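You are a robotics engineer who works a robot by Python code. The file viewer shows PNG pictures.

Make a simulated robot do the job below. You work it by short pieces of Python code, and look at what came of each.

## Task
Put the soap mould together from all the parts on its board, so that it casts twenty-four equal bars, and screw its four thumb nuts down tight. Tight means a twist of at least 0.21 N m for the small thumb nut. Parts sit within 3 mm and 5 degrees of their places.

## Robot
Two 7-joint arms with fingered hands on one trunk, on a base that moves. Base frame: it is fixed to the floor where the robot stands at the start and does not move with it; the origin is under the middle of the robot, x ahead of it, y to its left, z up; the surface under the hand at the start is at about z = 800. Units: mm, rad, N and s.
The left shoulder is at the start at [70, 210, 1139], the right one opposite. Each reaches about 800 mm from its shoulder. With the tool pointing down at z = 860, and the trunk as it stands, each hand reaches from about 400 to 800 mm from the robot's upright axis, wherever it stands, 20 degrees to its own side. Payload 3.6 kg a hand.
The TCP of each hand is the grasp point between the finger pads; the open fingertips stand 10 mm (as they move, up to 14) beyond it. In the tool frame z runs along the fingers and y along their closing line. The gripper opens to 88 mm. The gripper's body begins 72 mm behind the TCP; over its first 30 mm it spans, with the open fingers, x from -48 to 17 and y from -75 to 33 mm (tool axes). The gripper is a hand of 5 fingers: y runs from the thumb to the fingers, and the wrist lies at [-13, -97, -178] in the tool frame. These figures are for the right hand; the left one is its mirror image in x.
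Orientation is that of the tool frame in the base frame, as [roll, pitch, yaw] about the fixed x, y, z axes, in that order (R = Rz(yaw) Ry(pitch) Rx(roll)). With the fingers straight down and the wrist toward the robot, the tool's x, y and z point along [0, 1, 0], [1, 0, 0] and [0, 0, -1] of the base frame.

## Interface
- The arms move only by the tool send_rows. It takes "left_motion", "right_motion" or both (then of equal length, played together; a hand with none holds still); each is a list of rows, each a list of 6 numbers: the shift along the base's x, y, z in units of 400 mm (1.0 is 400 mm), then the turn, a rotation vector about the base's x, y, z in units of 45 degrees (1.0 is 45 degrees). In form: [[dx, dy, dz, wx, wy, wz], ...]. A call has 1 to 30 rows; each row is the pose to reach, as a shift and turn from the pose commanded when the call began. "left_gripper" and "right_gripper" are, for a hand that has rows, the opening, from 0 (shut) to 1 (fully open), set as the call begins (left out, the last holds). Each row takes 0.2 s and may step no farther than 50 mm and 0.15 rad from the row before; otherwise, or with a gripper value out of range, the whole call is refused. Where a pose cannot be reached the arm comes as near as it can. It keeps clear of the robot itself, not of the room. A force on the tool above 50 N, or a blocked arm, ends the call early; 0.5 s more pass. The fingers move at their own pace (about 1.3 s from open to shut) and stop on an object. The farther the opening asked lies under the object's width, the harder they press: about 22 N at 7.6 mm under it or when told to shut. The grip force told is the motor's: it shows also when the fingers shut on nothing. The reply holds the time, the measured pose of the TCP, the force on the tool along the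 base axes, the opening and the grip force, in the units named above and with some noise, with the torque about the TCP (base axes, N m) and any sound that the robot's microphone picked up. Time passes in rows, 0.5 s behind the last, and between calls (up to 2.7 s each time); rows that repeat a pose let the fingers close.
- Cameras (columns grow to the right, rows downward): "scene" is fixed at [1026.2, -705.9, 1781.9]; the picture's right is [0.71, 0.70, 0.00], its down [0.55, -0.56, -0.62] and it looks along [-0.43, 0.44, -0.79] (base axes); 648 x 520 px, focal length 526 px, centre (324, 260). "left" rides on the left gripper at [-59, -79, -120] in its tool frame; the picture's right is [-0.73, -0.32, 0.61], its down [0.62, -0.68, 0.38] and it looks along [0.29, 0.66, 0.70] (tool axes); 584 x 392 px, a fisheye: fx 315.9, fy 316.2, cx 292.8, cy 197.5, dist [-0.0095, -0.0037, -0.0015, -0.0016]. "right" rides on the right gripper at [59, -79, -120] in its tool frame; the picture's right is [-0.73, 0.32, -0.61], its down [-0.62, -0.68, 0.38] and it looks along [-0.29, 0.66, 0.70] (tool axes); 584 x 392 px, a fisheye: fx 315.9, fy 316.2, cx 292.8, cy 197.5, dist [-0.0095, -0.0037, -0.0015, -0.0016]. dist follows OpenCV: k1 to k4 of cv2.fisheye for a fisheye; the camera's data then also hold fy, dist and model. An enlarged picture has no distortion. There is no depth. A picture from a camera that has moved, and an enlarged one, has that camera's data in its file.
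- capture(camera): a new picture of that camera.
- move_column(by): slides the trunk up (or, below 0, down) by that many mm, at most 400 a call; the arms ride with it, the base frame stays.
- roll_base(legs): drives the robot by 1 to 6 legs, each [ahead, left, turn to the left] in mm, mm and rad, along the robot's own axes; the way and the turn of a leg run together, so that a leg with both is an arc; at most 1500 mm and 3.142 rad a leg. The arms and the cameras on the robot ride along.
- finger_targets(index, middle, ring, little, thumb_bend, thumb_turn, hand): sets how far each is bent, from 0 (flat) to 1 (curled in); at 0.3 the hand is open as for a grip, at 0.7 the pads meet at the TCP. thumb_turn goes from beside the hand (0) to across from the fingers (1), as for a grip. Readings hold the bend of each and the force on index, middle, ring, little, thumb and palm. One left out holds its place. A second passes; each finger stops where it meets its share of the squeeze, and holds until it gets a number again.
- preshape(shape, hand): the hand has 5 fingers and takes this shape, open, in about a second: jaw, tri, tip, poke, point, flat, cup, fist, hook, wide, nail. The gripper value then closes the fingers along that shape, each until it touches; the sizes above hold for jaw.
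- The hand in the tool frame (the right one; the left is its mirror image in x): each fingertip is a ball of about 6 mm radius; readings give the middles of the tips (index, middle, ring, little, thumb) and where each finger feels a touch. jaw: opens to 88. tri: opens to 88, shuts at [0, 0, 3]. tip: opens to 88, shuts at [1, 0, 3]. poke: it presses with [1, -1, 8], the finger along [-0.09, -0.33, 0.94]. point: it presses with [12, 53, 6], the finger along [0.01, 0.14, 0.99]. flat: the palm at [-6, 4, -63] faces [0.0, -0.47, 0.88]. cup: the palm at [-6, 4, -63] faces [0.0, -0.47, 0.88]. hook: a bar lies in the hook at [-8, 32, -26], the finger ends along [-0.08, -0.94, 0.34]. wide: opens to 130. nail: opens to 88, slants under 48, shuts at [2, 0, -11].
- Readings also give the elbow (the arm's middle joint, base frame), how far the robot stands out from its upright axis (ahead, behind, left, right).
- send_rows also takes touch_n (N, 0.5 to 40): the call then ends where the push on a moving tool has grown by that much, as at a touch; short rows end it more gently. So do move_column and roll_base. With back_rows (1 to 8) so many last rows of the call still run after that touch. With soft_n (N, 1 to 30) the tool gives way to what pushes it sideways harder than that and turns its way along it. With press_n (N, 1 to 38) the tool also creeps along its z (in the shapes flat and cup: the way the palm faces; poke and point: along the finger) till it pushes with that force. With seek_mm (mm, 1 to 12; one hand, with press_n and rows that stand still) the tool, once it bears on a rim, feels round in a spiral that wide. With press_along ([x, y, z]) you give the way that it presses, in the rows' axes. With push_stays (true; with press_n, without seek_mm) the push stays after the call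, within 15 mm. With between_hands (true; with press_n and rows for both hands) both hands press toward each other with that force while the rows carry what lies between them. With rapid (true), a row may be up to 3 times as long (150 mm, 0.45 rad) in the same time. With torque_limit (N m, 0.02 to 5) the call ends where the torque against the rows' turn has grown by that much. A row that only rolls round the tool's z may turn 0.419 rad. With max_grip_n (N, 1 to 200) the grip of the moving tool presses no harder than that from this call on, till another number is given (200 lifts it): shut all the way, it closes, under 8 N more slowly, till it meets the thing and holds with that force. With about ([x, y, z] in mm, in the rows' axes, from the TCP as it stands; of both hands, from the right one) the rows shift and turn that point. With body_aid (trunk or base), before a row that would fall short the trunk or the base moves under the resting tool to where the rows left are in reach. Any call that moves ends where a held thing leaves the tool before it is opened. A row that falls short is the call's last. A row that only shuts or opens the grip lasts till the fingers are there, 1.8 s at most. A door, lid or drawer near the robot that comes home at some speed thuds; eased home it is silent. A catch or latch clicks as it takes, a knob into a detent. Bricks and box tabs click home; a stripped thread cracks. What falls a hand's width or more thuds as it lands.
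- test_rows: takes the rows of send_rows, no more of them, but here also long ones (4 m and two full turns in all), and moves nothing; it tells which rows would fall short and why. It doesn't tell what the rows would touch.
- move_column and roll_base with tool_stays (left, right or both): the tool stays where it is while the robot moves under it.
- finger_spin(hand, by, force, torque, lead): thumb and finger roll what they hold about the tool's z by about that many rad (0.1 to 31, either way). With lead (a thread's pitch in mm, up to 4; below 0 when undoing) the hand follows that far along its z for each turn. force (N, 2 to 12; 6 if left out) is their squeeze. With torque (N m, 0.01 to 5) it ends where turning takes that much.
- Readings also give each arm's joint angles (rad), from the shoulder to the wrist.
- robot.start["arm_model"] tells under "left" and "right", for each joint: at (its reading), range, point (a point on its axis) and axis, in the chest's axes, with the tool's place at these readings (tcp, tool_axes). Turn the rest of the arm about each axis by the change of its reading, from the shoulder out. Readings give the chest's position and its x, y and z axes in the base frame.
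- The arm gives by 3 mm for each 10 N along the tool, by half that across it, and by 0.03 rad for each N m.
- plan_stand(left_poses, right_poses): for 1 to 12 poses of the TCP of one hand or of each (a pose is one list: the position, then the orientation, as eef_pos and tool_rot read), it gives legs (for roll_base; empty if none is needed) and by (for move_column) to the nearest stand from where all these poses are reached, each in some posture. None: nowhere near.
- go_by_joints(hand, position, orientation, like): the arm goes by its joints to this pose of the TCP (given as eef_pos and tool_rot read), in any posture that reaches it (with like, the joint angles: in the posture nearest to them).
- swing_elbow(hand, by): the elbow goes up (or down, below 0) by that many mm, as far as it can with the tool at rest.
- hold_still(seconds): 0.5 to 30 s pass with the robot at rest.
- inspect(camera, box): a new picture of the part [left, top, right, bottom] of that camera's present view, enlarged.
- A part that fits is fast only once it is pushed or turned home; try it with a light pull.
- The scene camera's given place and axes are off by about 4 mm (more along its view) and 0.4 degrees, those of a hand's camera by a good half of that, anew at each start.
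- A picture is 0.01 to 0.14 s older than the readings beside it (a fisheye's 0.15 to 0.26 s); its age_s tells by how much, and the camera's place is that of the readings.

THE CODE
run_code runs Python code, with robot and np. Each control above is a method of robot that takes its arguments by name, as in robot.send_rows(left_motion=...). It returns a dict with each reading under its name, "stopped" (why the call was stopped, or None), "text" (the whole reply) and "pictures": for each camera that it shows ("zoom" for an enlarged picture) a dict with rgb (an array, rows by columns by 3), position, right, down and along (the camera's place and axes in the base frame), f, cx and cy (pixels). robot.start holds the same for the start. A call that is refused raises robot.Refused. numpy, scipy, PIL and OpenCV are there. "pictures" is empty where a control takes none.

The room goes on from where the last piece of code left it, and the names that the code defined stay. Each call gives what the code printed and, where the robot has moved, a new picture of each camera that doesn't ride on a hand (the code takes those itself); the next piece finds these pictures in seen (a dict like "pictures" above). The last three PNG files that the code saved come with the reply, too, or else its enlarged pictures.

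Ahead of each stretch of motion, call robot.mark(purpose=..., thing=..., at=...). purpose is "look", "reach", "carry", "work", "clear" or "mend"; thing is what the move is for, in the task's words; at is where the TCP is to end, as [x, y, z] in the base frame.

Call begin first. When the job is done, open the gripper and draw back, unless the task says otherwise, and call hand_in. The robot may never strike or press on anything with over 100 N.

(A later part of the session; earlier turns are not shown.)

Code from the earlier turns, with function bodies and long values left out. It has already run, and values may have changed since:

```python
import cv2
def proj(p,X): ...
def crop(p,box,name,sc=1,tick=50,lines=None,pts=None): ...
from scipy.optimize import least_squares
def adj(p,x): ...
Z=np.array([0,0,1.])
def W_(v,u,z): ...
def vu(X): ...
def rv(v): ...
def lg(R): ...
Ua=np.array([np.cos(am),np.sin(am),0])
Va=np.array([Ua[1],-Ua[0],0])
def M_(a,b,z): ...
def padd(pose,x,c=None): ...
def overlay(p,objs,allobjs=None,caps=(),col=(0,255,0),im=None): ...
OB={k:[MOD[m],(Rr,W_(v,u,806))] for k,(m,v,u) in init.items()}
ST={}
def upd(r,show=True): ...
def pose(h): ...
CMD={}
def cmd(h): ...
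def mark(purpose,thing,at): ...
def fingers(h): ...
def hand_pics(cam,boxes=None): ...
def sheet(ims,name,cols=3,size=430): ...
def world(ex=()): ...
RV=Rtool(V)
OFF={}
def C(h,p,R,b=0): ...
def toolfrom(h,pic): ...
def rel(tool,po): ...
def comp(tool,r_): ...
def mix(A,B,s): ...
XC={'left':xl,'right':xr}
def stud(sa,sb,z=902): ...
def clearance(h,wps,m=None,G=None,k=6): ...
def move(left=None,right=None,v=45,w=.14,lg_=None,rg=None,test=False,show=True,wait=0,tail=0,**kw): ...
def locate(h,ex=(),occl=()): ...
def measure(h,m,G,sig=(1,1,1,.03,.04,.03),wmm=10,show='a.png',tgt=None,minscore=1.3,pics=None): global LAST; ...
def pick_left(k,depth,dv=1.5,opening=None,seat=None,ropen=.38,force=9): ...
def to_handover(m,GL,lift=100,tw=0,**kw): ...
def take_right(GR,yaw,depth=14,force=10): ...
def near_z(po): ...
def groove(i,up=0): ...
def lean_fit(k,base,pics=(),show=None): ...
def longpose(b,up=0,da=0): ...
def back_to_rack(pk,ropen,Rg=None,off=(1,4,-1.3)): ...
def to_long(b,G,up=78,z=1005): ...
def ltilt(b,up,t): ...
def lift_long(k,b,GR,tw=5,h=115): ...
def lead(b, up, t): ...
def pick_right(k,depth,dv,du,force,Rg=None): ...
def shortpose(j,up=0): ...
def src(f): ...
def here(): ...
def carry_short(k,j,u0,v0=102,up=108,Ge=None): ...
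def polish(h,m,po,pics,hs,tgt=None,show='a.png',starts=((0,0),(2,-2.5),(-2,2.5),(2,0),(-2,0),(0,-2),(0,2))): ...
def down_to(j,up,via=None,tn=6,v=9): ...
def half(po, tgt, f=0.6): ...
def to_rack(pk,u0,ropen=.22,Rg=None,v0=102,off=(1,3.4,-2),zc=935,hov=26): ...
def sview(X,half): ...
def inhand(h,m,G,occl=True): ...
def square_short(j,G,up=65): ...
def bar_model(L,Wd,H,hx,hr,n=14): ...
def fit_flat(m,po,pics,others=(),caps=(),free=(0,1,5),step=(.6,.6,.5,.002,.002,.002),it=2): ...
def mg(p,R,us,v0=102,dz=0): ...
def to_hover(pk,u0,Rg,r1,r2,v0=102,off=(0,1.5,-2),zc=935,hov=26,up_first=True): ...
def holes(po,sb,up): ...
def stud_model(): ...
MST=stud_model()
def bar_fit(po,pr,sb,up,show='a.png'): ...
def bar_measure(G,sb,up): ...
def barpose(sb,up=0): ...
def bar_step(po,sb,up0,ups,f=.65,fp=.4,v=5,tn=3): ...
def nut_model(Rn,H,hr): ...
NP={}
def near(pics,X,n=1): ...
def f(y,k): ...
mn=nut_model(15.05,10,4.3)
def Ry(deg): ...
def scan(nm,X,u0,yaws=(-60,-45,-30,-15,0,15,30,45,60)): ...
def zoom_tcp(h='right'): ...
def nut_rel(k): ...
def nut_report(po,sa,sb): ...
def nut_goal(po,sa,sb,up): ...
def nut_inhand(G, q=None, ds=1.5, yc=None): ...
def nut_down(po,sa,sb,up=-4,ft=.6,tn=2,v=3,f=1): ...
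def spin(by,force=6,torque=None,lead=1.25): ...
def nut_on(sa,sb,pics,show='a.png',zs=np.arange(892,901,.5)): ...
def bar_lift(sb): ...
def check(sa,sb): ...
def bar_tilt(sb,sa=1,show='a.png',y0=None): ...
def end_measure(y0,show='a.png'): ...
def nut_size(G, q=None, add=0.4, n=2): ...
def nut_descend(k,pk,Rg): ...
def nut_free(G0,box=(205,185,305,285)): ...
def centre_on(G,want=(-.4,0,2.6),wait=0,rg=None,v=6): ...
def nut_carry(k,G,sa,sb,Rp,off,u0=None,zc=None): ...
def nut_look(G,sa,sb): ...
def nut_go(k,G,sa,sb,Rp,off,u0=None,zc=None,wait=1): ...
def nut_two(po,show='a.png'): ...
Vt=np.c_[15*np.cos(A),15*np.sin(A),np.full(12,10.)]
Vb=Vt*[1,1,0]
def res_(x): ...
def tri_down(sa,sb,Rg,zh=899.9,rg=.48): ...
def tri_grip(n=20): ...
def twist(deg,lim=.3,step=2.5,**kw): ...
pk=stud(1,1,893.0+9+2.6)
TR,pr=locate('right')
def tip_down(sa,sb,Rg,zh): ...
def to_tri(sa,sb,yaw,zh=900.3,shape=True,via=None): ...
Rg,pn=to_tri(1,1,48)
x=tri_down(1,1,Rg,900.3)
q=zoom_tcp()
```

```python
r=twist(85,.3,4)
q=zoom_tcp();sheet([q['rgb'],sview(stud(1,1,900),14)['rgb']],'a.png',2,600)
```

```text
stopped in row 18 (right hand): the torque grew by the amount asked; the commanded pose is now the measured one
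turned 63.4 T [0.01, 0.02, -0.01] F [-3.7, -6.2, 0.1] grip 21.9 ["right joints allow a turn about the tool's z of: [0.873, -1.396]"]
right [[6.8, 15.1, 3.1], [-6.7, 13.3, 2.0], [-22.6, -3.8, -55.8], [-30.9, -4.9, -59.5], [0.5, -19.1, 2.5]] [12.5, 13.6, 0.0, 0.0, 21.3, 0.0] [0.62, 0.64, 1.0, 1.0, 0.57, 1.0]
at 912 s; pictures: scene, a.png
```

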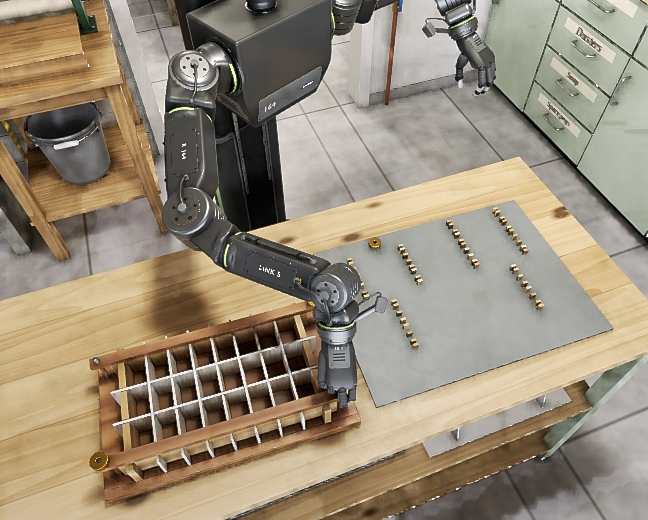

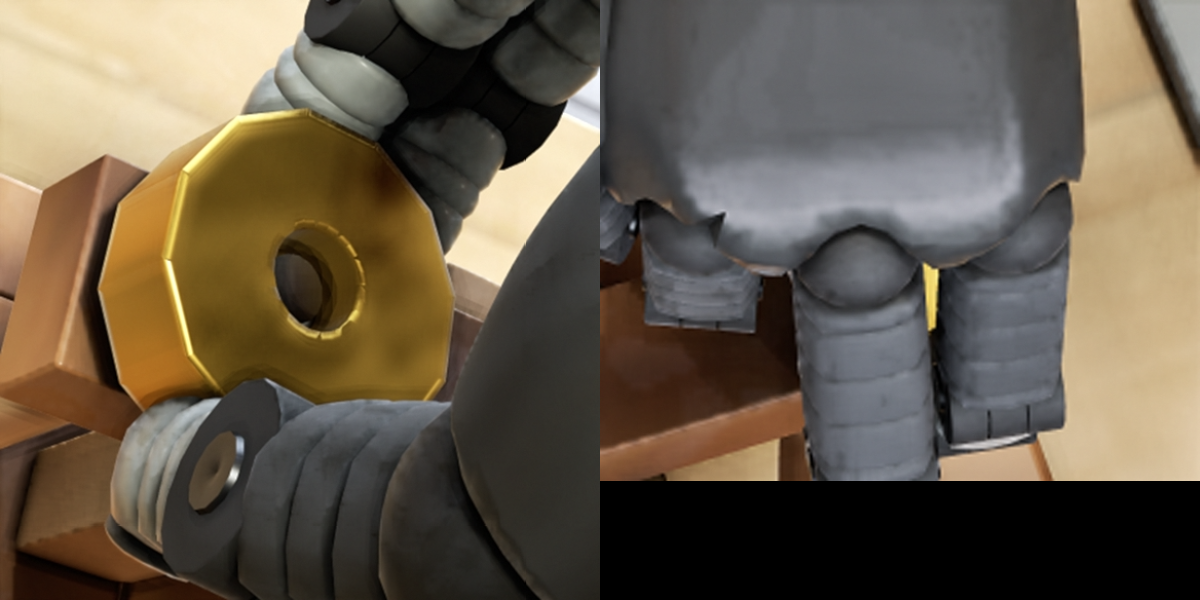

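```python
print('\n'.join(l for l in r['text'].split('\n') if not l.startswith('left')));print([k for k in r if k not in ('pictures','text') and not k.startswith('left')])
TR,pr=locate('right');print(TR[1].T@(stud(1,1,900.3)-TR[0]))
sheet([overlay(q,world(),world(),'auto') for q in pr[6:]],'a.png',3,480)
```

```text
time_s: 912.0
right_eef_pos: [764.1, -414.8, 903.6]
right_tool_rot: [-3.129, 0.007, 0.835]
right_force: [-3.7, -6.2, 0.1]
right_wrist_torque: [0.01, 0.02, -0.01]
right_width: 17.6
right_finger_force: 21.9
right_shape: tri
right_bend: [0.62, 0.64, 1.0, 1.0, 0.57, 1.0]
right_finger forces: [12.5, 13.6, 0.0, 0.0, 21.3, 0.0]
right_fingertips: [[6.8, 15.1, 3.1], [-6.7, 13.3, 2.0], [-22.6, -3.8, -55.8], [-30.9, -4.9, -59.5], [0.5, -19.1, 2.5]]
right_touch: [[5.9, 11.9, 2.4], [-5.3, 11.3, 1.5], -, -, [2.9, -15.9, 1.4]]
right_joint angles: [1.155, 0.733, -1.077, 1.147, 0.642, -1.328, 1.115]
right_elbow: [399.4, -425.0, 1077.1]
right joints allow a turn about the tool's z of: [0.873, -1.396]
trunk travel left (down, up): [-700.0, 240.0]
robot x, y, heading: [103.2, -29.0, -0.002]
stands out: [702.0, 267.0, 581.0, 470.0]
chest position: [103.6, -29.4, 1164.6]
chest axes: [[1.0, -0.0013, -0.0018], [0.0013, 1.0, 0.0009], [0.0018, -0.0009, 1.0]]
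stopped in row 18 (right hand): the torque grew by the amount asked; the commanded pose is now the measured one
['stopped', 'time_s', 'right_eef_pos', 'right_tool_rot', 'right_force', 'right_wrist_torque', 'right_width', 'right_finger_force', 'right_shape', 'right_bend', 'right_finger forces', 'right_fingertips', 'right_touch', 'right_joint angles', 'right_elbow', "right joints allow a turn about the tool's z of", 'trunk travel left (down, up)', 'robot x, y, heading', 'stands out', 'chest position', 'chest axes', 'stopped in row 18 (right hand)']
cam n 469 med 0.11 [-2.35, -0.53, 1.27] [0.59, -0.91, 0.01]
right true vu [869.766 -25.582 903.667] off [1.506 1.283 0.067] [ 0.646 -1.083  0.018]
[ 1.216 -0.891  3.39 ]
at 912 s; pictures: a.png
```

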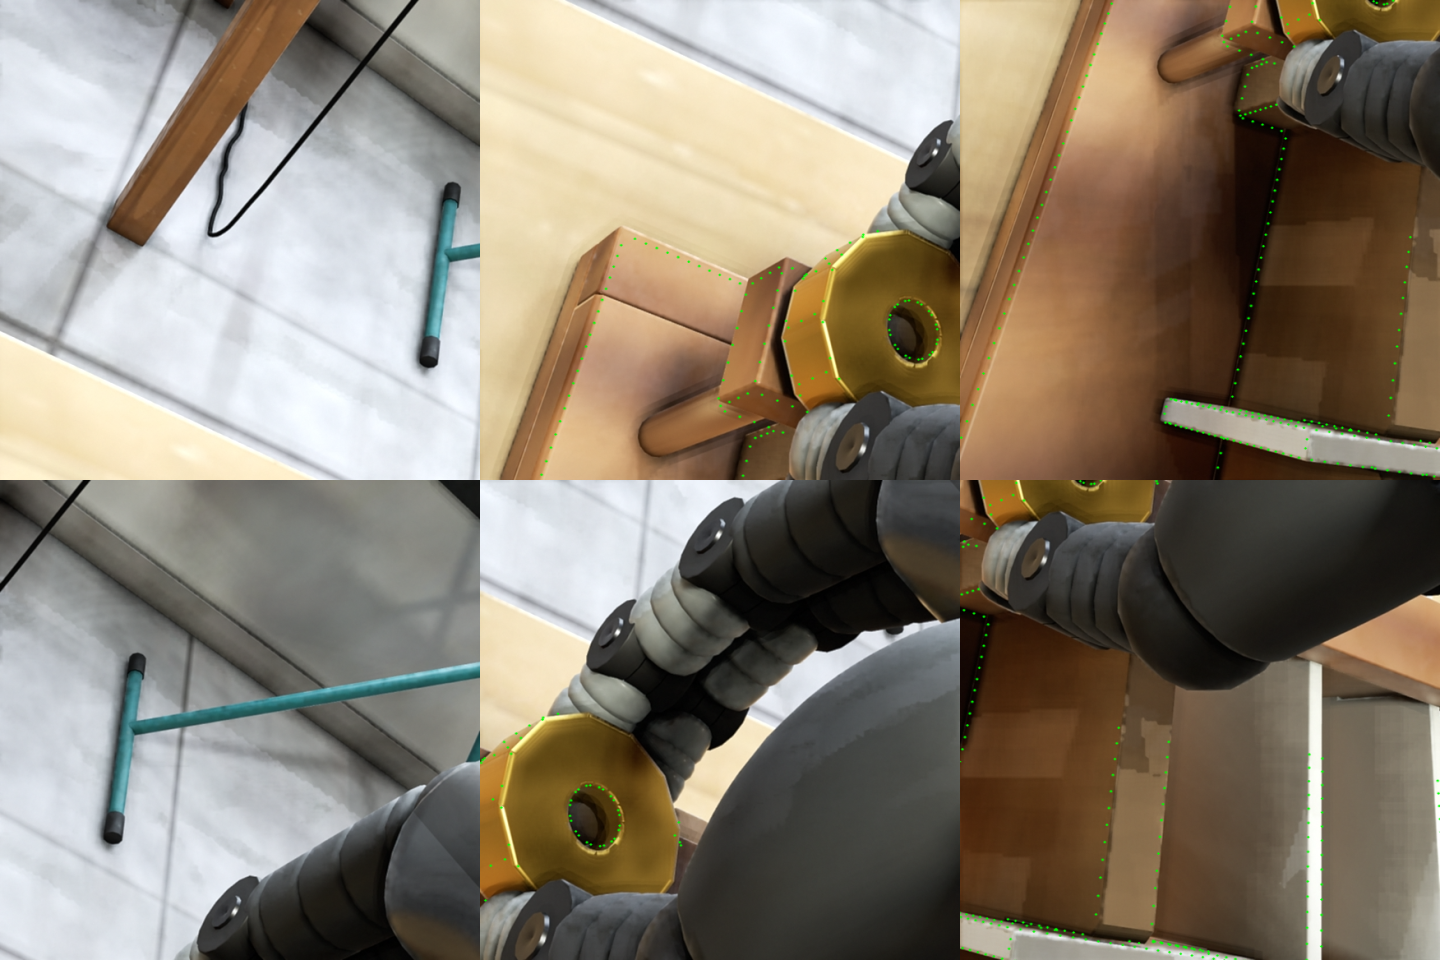

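```python
qs=[sview(M_(a_,b_,830),22) for a_,b_ in ((225,125),(-225,125),(225,-125),(-225,-125))]
sheet([overlay(q,world(),world(),'auto') for q in qs],'a.png',2,640)
```

```text
at 912 s; pictures: a.png
```

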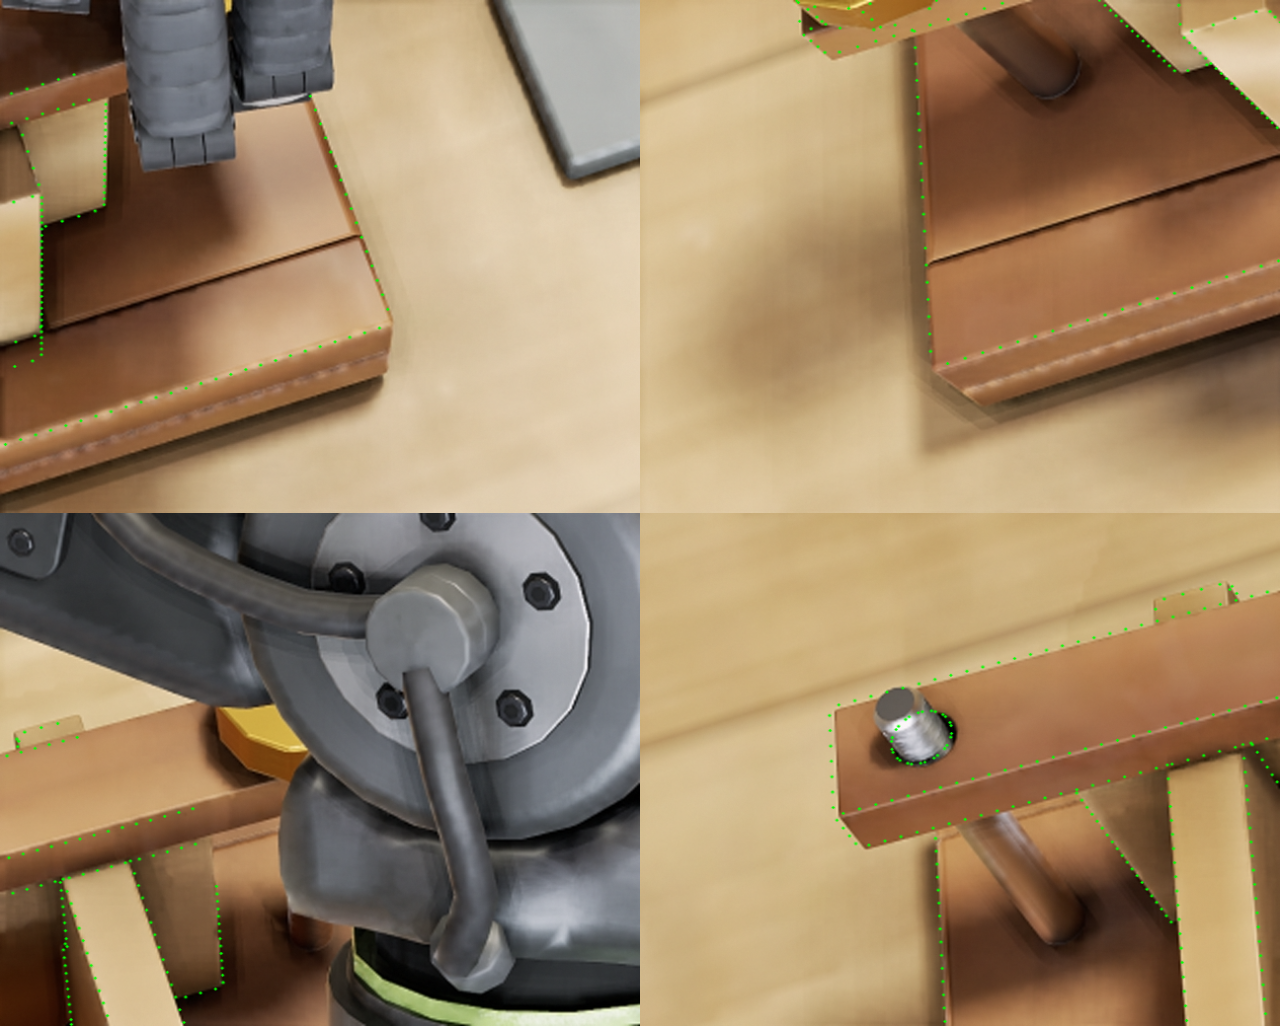

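```python
def twist(deg,lim=.3,step=2.5,ease=True,**kw):
    n=int(np.ceil(abs(deg)/step));F=np.array(ST['right_force']);d=np.r_[F[:2],0]*.15*(np.hypot(*F[:2])>2.5)*ease
    rows=[list(d*min(1,(i+1)/2)/400)+[0,0,-deg*(i+1)/n/45] for i in range(n)]
    R0=pose('right')[1];r=robot.send_rows(right_motion=rows,**(dict(torque_limit=lim) if lim else {}),**kw);upd(r,False);CMD.pop('right',None)
    print(r['stopped']);print('turned %.1f'%-np.degrees(lg(pose('right')[1]@R0.T))[2],'yaw %.1f'%np.degrees(lg(pose('right')[1]@RV.T))[2],'T',ST['right_wrist_torque'],'F',ST['right_force'],'grip',ST['right_finger_force'],[l for l in r['text'].split('\n') if 'sound' in l.lower() or 'allow' in l or 'crack' in l]);fingers('right');return r
Q0=zoom_tcp()
r=twist(27,.3,2.5)
q=zoom_tcp();sheet([Q0['rgb'],q['rgb']],'a.png',2,600)
```

```text
stopped in row 11 (right hand): the torque grew by the amount asked; the commanded pose is now the measured one
turned 22.9 yaw -38.3 T [-0.01, 0.01, 0.31] F [-2.1, -2.3, 1.1] grip 22.1 ["right joints allow a turn about the tool's z of: [0.349, -1.92]"]
right [[6.5, 14.1, 2.3], [-6.5, 14.4, 2.9], [-22.6, -3.8, -55.8], [-30.9, -4.9, -59.5], [-3.9, -18.7, 1.7]] [15.0, 10.1, 0.1, 0.1, 25.5, 0.0] [0.63, 0.63, 1.0, 1.0, 0.6, 1.0]
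at 915 s; pictures: scene, a.png
```

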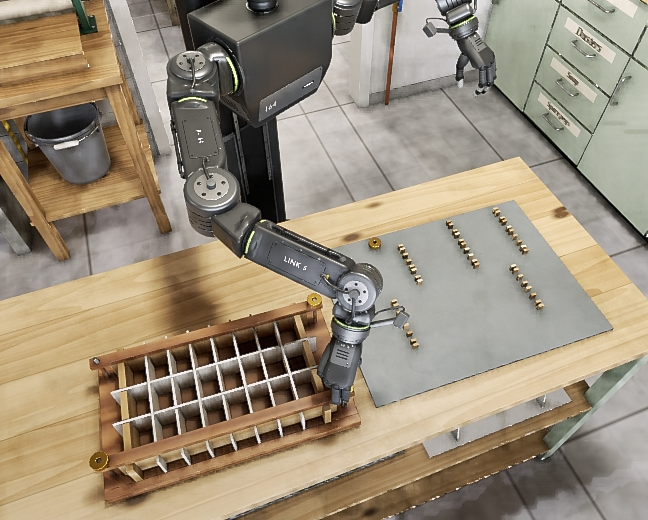

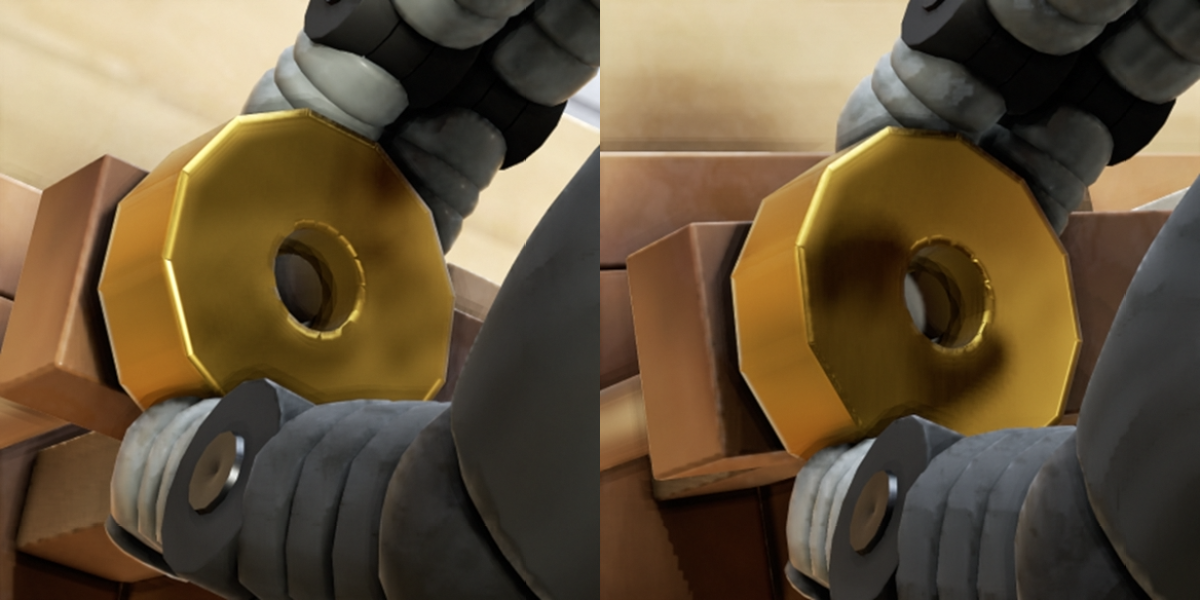

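```python
OB['nFL']=[mn,(pn[0],stud(1,1,895))]
pk=NP['n0'][1]+Z*7.7;Rg=Ry(56)
mark('reach','thumb nut',pk)
p,R=cmd('right');hv=pk-np.array([1,3,-2.3])
w=[(np.r_[p[:2],938],R,20),(np.r_[hv[:2]*.8+p[:2]*.2,925],mix(R,Rg,.85),50),(hv+Z*30,Rg)];print(clearance('right',w,k=10));assert move(right=w,test=True)
r=move(right=w,rg=.48,wait=3);assert not r['stopped'];print(ST['right_joint angles'])
r=upd(robot.preshape(shape='tip',hand='right'),False);fingers('right')
XC['right']=np.array([0,0,-2.,0,0,0]);OFF['right']=(np.array([1,3,-2.3]),np.eye(3))
p,R=pose('right');G0=rel((p+OFF['right'][0],R),OB['n0'][1])
po,G=nut_free(G0,(195,195,295,295))
for s_ in ((1,1),(-1,1),(1,-1)): nut_on(*s_,[sview(stud(*s_,900),9)],show=None)
```

```text
[4, 6, 6, 7, 10, 18, 22, 23, 55, 44, 63, 102, 108, 82, 61, 49, 37, 27]
15 rows: ['every row is in reach']
t 920.2 stop None
 l vu [ 334.661  468.648 1060.   ] F [0.1, 0.3, -0.1] T [-0.03, 0.0, 0.0] w 33.0 g 0.0
 r vu [511.85  179.416 851.   ] F [1.1, -0.5, -0.5] T [-0.04, 0.03, 0.0] w 42.6 g 0.0
[1.318, 0.681, -1.765, 2.159, 0.592, -1.11, 1.227]
right [[0.1, 48.7, 1.9], [-6.5, -2.3, -36.3], [-21.1, -6.3, -46.8], [-30.4, -7.2, -52.4], [0.1, -50.0, 0.4]] [0.0, 0.0, 0.1, 0.0, 0.0, 0.0] [0.31, 0.91, 0.95, 0.96, 0.33, 0.98]
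nut score 2.17 head centre in hand [-2.31   0.867 33.361] tilt deg (x,y) [0.761 0.834] spin 14.2
nut on stud (1, 1) collar foot z 892.42 angle 22.1 score 2.37
nut on stud (-1, 1) collar foot z 891.63 angle 11.2 score 1.93
nut on stud (1, -1) collar foot z 892.56 angle 14.3 score 2.27
at 921 s; pictures: scene, a.png
```

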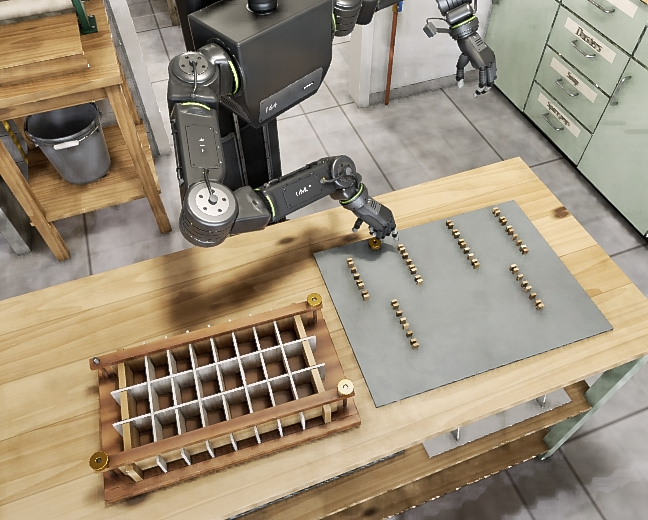

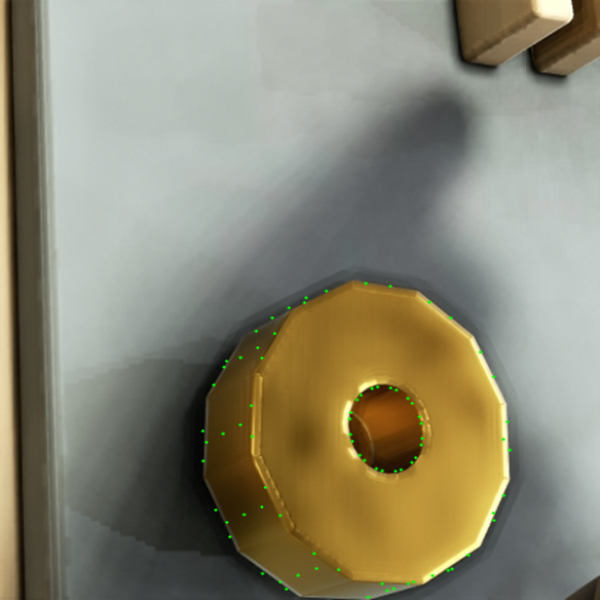

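```python
q=adj(hand_pics('right',[[195,195,295,295]])[0],XC['right']);T_=toolfrom('right',q)
pts=np.array([(355,281),(418,291),(472,335),(504,402),(507,477),(477,548),(256,372),(256,455),(290,522),(352,580),(289,310)])*584/600
po=comp(T_,G);po=(rv([0,0,np.radians(0)])@po[0],po[1])
def res2(x):
    uv=proj(q,Vt@(rv([0,0,x[2]])@OB['n0'][1][0]).T+np.r_[po[1][:2]+x[:2],po[1][2]]);d=pts[:,None]-uv[None];i=np.linalg.norm(d,axis=2).argmin(1);return d[np.arange(len(pts)),i].ravel()
b_=min((least_squares(res2,[0,0,a_]) for a_ in (-.15,0,.15)),key=lambda s:s.cost);print(b_.x[:2],np.degrees(b_.x[2]),np.sqrt(2*b_.cost/len(b_.fun)))
G=rel(T_,(rv([0,0,b_.x[2]])@OB['n0'][1][0],np.r_[po[1][:2]+b_.x[:2],po[1][2]]));print(G[1],(np.degrees(np.arctan2(G[0][1,0],G[0][0,0]))+15)%30-15)
G=centre_on(G,want=(-.2,0,2.8),v=7,rg=.46)
po,G_,q=nut_size(G);sheet([overlay(q,[(mn,po)],None,'auto')],'a.png',1,600);print(vu(pose('right')[0]))
```

```text
[0.194 0.286] -2.502087728996588 2.5898218520437903
[-2.218  1.101 38.359] 1.9275258579461365
None [-0.1, -0.5, 0.0]
right [[-0.3, 25.5, 3.6], [-6.7, -3.5, -39.3], [-21.6, -5.7, -45.3], [-30.4, -7.2, -52.4], [0.3, -26.0, 2.0]] [0.0, 0.1, 0.0, 0.0, 0.0, 0.0] [0.52, 0.93, 0.95, 0.96, 0.52, 1.0]
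nut score 2.38 head centre in hand [ 0.376 -0.354  3.307] tilt deg (x,y) [ 0.194 -1.002] spin -2.9
depth shift 0.10 head centre in hand [ 0.339 -0.305  3.384]
[515.608 178.843 820.1  ]
at 923 s; pictures: scene, a.png
```

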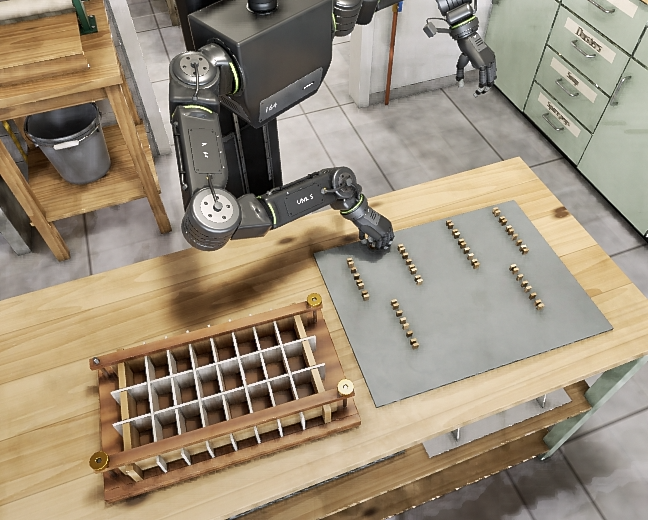

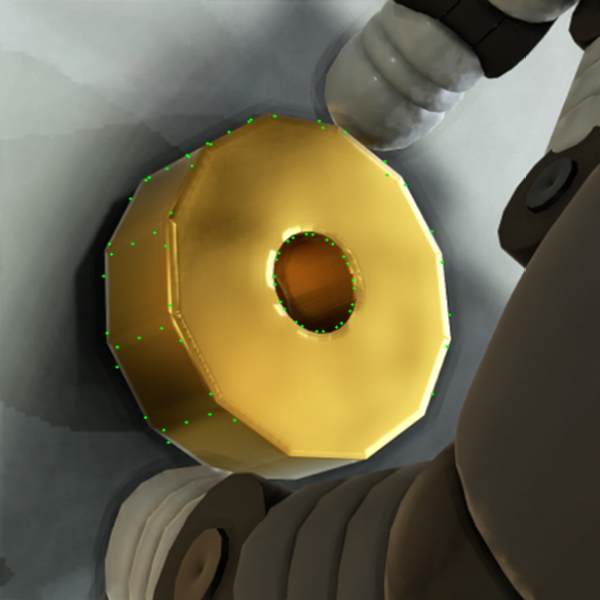

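```python
G=G_
r=upd(robot.send_rows(right_motion=[[0]*6]*3,right_gripper=0,max_grip_n=7));fingers('right')
assert ST['right_finger forces'][4]>2
po,G,q=nut_size(G);assert abs((G[1]+G[0]@[0,0,5])[0])<2.5
OFF['right']=(np.array([0,-.3,-2.3]),np.eye(3));Rp=Ry(-28)
p,R=cmd('right');tg=stud(-1,-1)+Z*(4+11)-Rp@G[1]-OFF['right'][0];zc=942
w=[(p+Z*12,R,5),(np.r_[p[:2],900],R,30),(W_(655,-20,zc),mix(R,Rp,.4),80),(np.r_[tg[:2],zc],Rp,12),(tg,Rp)];assert move(right=w,test=True)
mark('carry','thumb nut onto its stud',tg+OFF['right'][0]-Z*16);OB.pop('n0')
r=move(right=w,v=32,tail=2,wait=1);fingers('right');print(ST['right_joint angles'])
po,G=nut_look(G,-1,-1)
```

```text
t 924.9 stop None
 l vu [ 334.616  468.737 1060.   ] F [-0.3, 0.2, -0.1] T [0.03, 0.01, 0.01] w 33.0 g 0.1
 r vu [515.697 178.888 820.   ] F [0.3, -0.3, -1.0] T [0.0, -0.01, 0.0] w 26.9 g 2.6
right [[0.2, 18.9, 2.7], [-7.2, -2.9, -46.0], [-21.2, -5.0, -51.6], [-30.2, -6.4, -56.1], [-0.5, -20.0, 2.1]] [2.6, 0.0, 0.0, 0.0, 2.8, 0.1] [0.58, 0.98, 0.99, 1.0, 0.58, 1.0]
nut score 2.33 head centre in hand [1.043 0.899 2.951] tilt deg (x,y) [ 0.272 -2.171] spin -5.8
depth shift -0.62 head centre in hand [1.272 0.584 2.467]
19 rows: ['every row is in reach']
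t 931.7 stop None
 l vu [ 334.619  467.619 1061.1  ] F [0.3, 0.6, 0.4] T [-0.02, -0.02, -0.02] w 33.0 g 0.0
 r vu [ 664.006 -444.52   926.3  ] F [-0.2, 0.2, -0.9] T [-0.02, -0.03, 0.01] w 22.7 g 2.2
right [[0.0, 18.6, 4.8], [-7.2, -0.9, -45.4], [-21.2, -5.0, -51.6], [-30.0, -5.5, -57.1], [0.4, -19.2, 3.4]] [2.7, 0.0, 0.1, 0.0, 2.8, 0.1] [0.58, 0.98, 1.0, 1.0, 0.59, 1.0]
[1.466, 2.037, -1.688, 1.798, 1.044, -0.916, 0.951]
cam n 2967 med 0.13 [-0.18, -2.15, -4.31] [-0.21, 0.04, 0.11]
right true vu [ 664.452 -445.744  923.708] off [ 0.268  0.139 -3.055] [-0.117  0.271 -0.427]
nut score 2.26 head centre in hand [2.925 0.518 3.293] tilt deg (x,y) [-0.059  0.291] spin 1.3
collar foot from stud top (a,b,z) [2.092 0.5   9.4  ] tilt (a,b) [0.044 0.418]
at 932 s; pictures: scene, a.png
```

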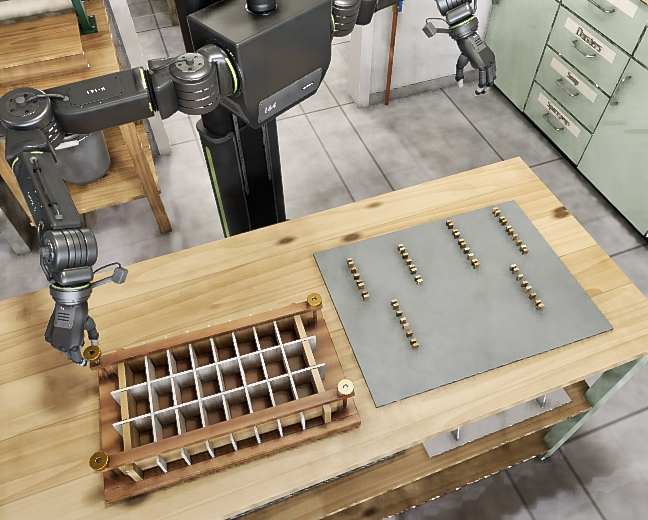

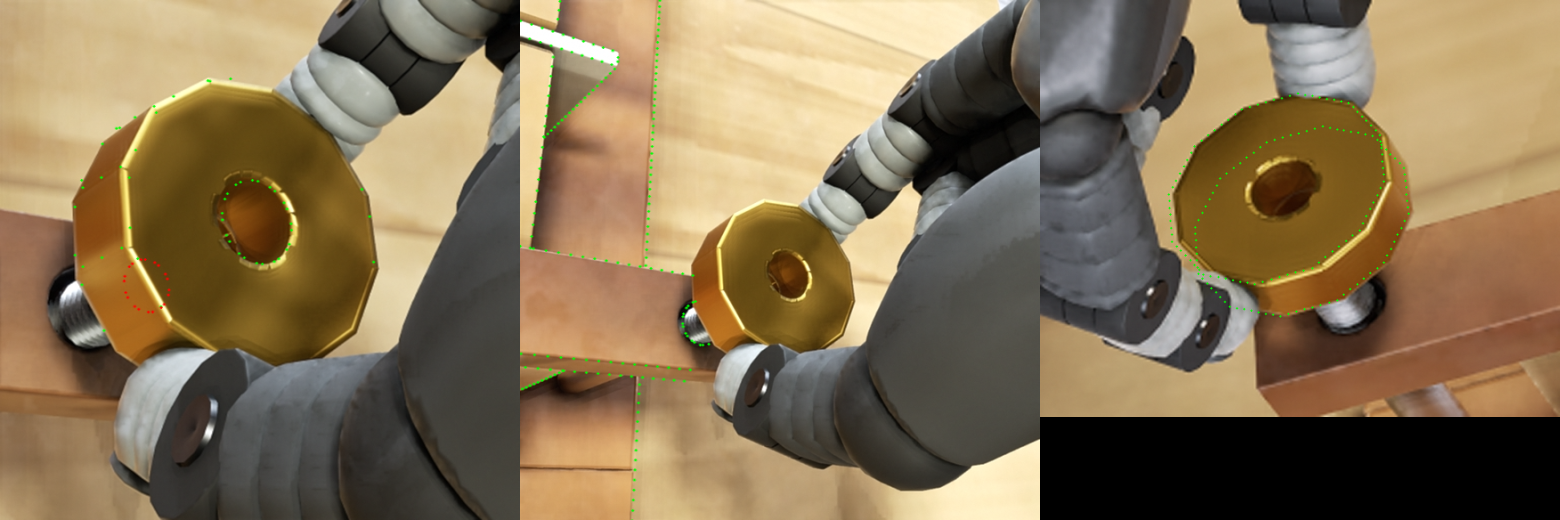

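```python
po=(po[0],po[1]+Ua*.3)
r=nut_down(po,-1,-1,up=-7.5,ft=.3,tn=2.2,v=2.5,f=.9)
po,G=nut_look(G,-1,-1)
```

```text
stopped in row 8 (right hand): the force on the tool changed by as much as was asked; the commanded pose now lies on the row's line, as far along as the tool got [-0.5, -1.4, -0.7] [-0.01, 0.02, -0.02] [ 663.517 -445.773  916.4  ]
right [[0.4, 15.6, 3.0], [-7.2, -0.9, -45.4], [-20.3, -4.5, -51.2], [-30.1, -5.7, -56.0], [0.7, -17.3, 2.2]] [2.8, 0.0, 0.0, 0.0, 2.1, 0.1] [0.61, 0.98, 0.99, 1.0, 0.59, 1.0]
cam n 2655 med 0.12 [-0.69, -0.24, -3.87] [-0.25, -0.15, 0.06]
right true vu [ 663.896 -446.563  912.915] off [-0.016 -0.875 -3.485] [-0.352 -0.288  0.044]
nut score 2.56 head centre in hand [6.659 0.209 5.199] tilt deg (x,y) [18.17  -4.795] spin 11.3
collar foot from stud top (a,b,z) [ 1.805  0.812 -2.802] tilt (a,b) [18.57   4.141]
at 934 s; pictures: scene, a.png
```

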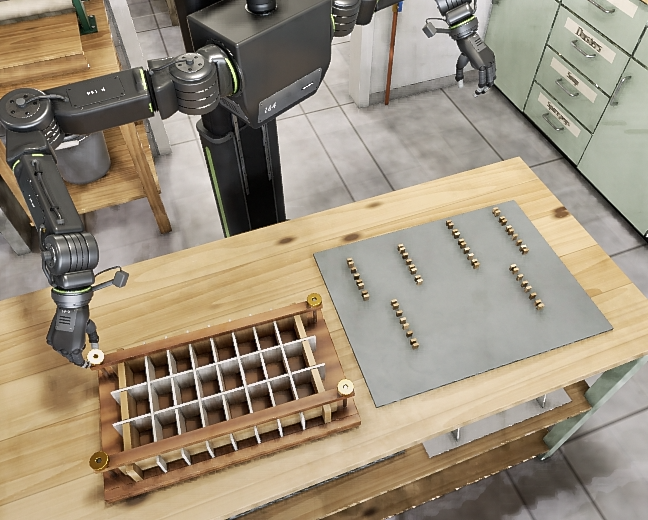

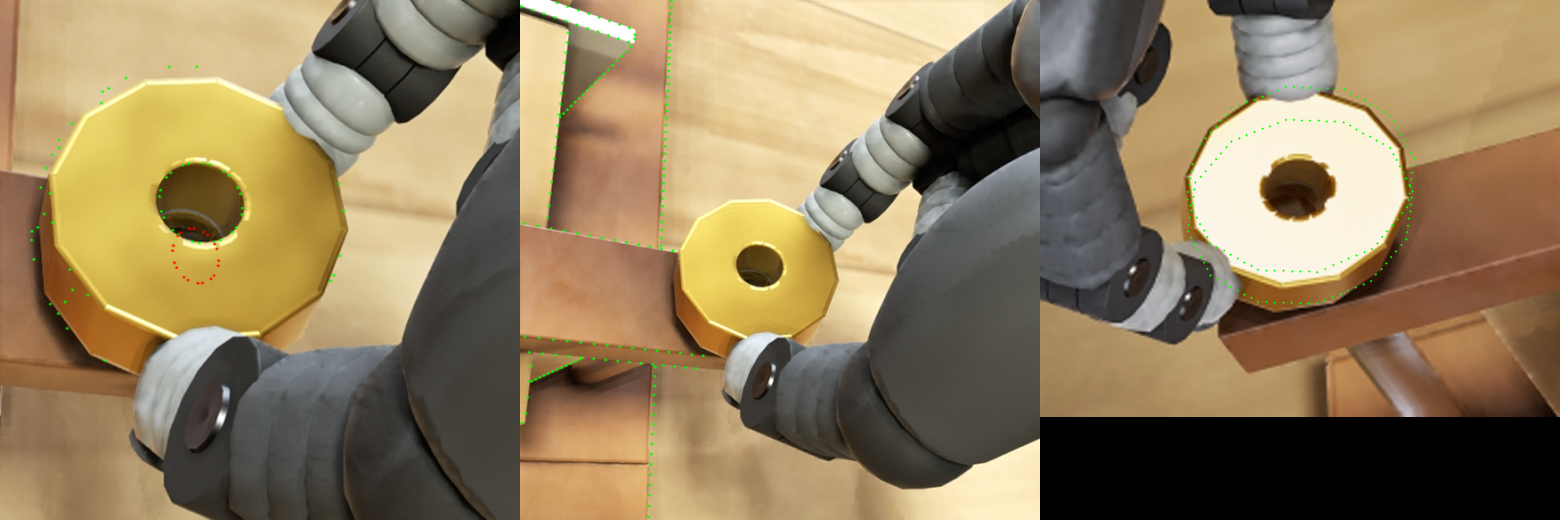

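```python
qh=adj(hand_pics('right',[[222,205,322,305]])[0],XC['right']);qs=sview(po[1]+Z*5,9)
print(qh['rgb'].shape,qs['rgb'].shape)
crop(qh,[0,0,584,584],'a.png',sc=1.6,tick=50);crop(qs,[0,0,648,520],'b.png',sc=1.6,tick=50)
```

```text
(584, 584, 3) (520, 648, 3)
at 934 s; pictures: a.png, b.png
```

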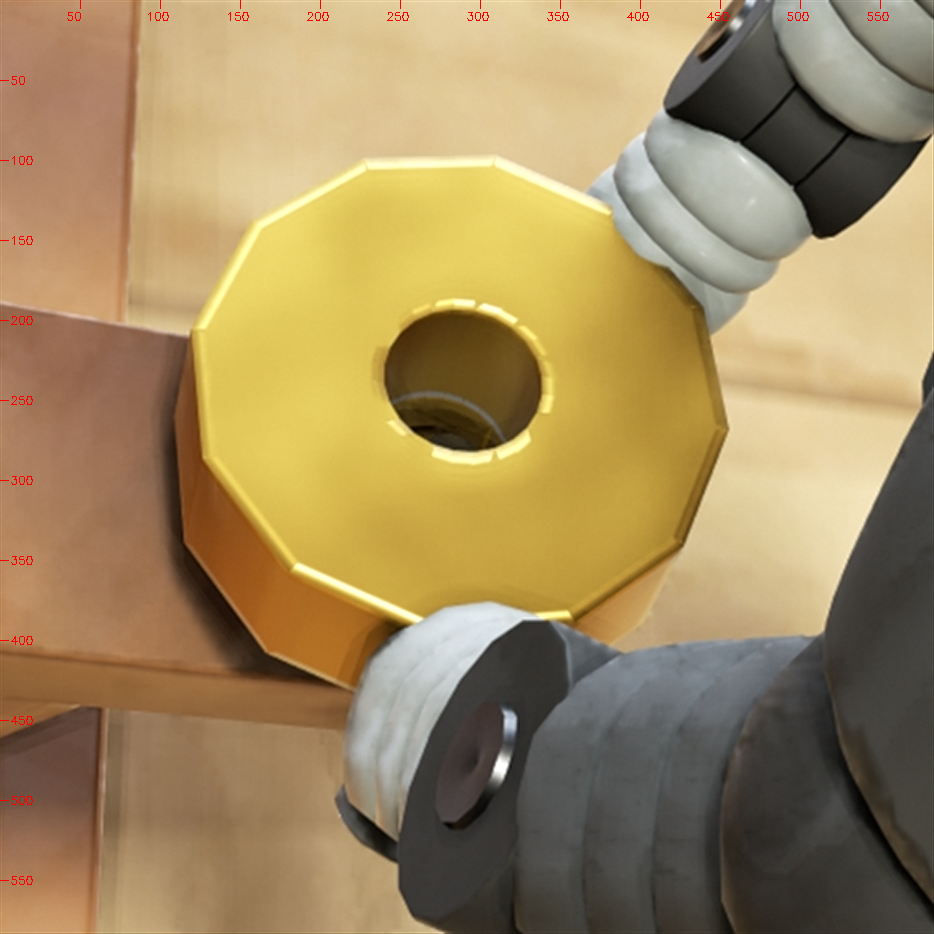

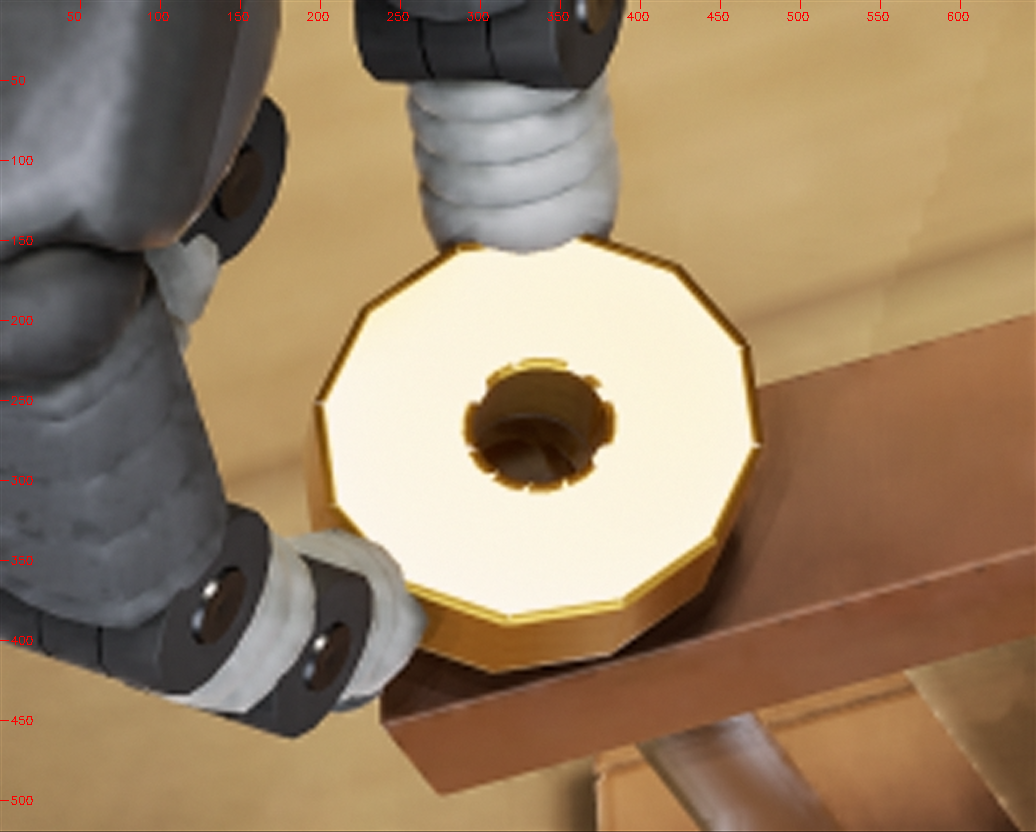

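```python
ht=np.array([(366,161),(495,157),(704,308),(727,428),(683,544),(570,616),(294,570),(204,458),(194,331),(256,222)])/1.6;hb=np.array([(184,541),(266,651),(176,418)])/1.6
st_=np.array([(583,237),(680,264),(748,346),(760,445),(716,542),(624,604),(510,620),(318,403),(366,309),(447,248)])/1.6;sb_=np.array([(494,671),(610,654),(704,592)])/1.6
c=po[1]+po[0]@[0,0,5]
def res_(x):
    p2=padd(po,x[:6],c);out=[]
    for q,pts,Vv,sh in ((qh,ht,Vt,0),(qh,hb,Vb,0),(qs,st_,Vt,x[6:8]),(qs,sb_,Vb,x[6:8])):
        uv=proj(q,Vv@p2[0].T+p2[1])+sh;d=pts[:,None]-uv[None];i=np.linalg.norm(d,axis=2).argmin(1);out.append(d[np.arange(len(pts)),i].ravel())
    return np.r_[np.concatenate(out),x[6:8]*1.]
best=min((least_squares(res_,np.r_[0,0,0,po[0][:,2]*a_,0,0],x_scale=[1,1,1,.03,.03,.03,5,5]) for a_ in (-.2,-.1,0,.1,.2)),key=lambda s:s.cost)
p2=padd(po,best.x[:6],c);print(best.x,np.sqrt(2*best.cost/len(best.fun)));nut_report(p2,-1,-1);T_=toolfrom('right',qh);G2=rel(T_,p2);print('in hand',G2[1]+G2[0]@[0,0,5],np.degrees(G2[0][:2,2]))
print('stud tip in nut frame',p2[0].T@(stud(-1,-1)-p2[1]),'COM',np.array([Ua,Va,Z])@(p2[1]+p2[0]@[0,0,4.3]-stud(-1,-1)))
for t_ in (ST['right_fingertips'][0],ST['right_fingertips'][4]):
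    x=p2[0].T@(T_[0]+T_[1]@np.array(t_)-p2[1]);print('tip r %.1f z %.1f'%(np.hypot(*x[:2]),x[2]))
print('lowest rim z',min((Vb@p2[0].T+p2[1])[:,2]))
ims=[]
for q in (qh,qs):
    im=q['rgb'].copy()
    for c_ in proj(q,np.vstack([Vt,Vb])@p2[0].T+p2[1]): cv2.circle(im,(int(round(c_[0])),int(round(c_[1]))),2,(0,255,0),-1)
    ims.append(overlay(q,[(MST,(np.eye(3),stud(-1,-1)))],None,(),(255,0,0),im=im))
sheet(ims,'a.png',2,700)
```

```text
[-0.646 -1.173 -1.298 -0.096  0.068 -0.293  0.554 -1.446] 1.8245105635943688
collar foot from stud top (a,b,z) [-0.159 -0.288 -3.702] tilt (a,b) [22.548 10.999]
in hand [5.463 0.802 6.502] [24.855 -0.517]
stud tip in nut frame [ 1.298 -0.502 -0.554] COM [3.107 1.306 3.76 ]
tip r 16.0 z 5.8
tip r 19.1 z 7.0
lowest rim z 895.5191080760984
at 934 s; pictures: a.png
```

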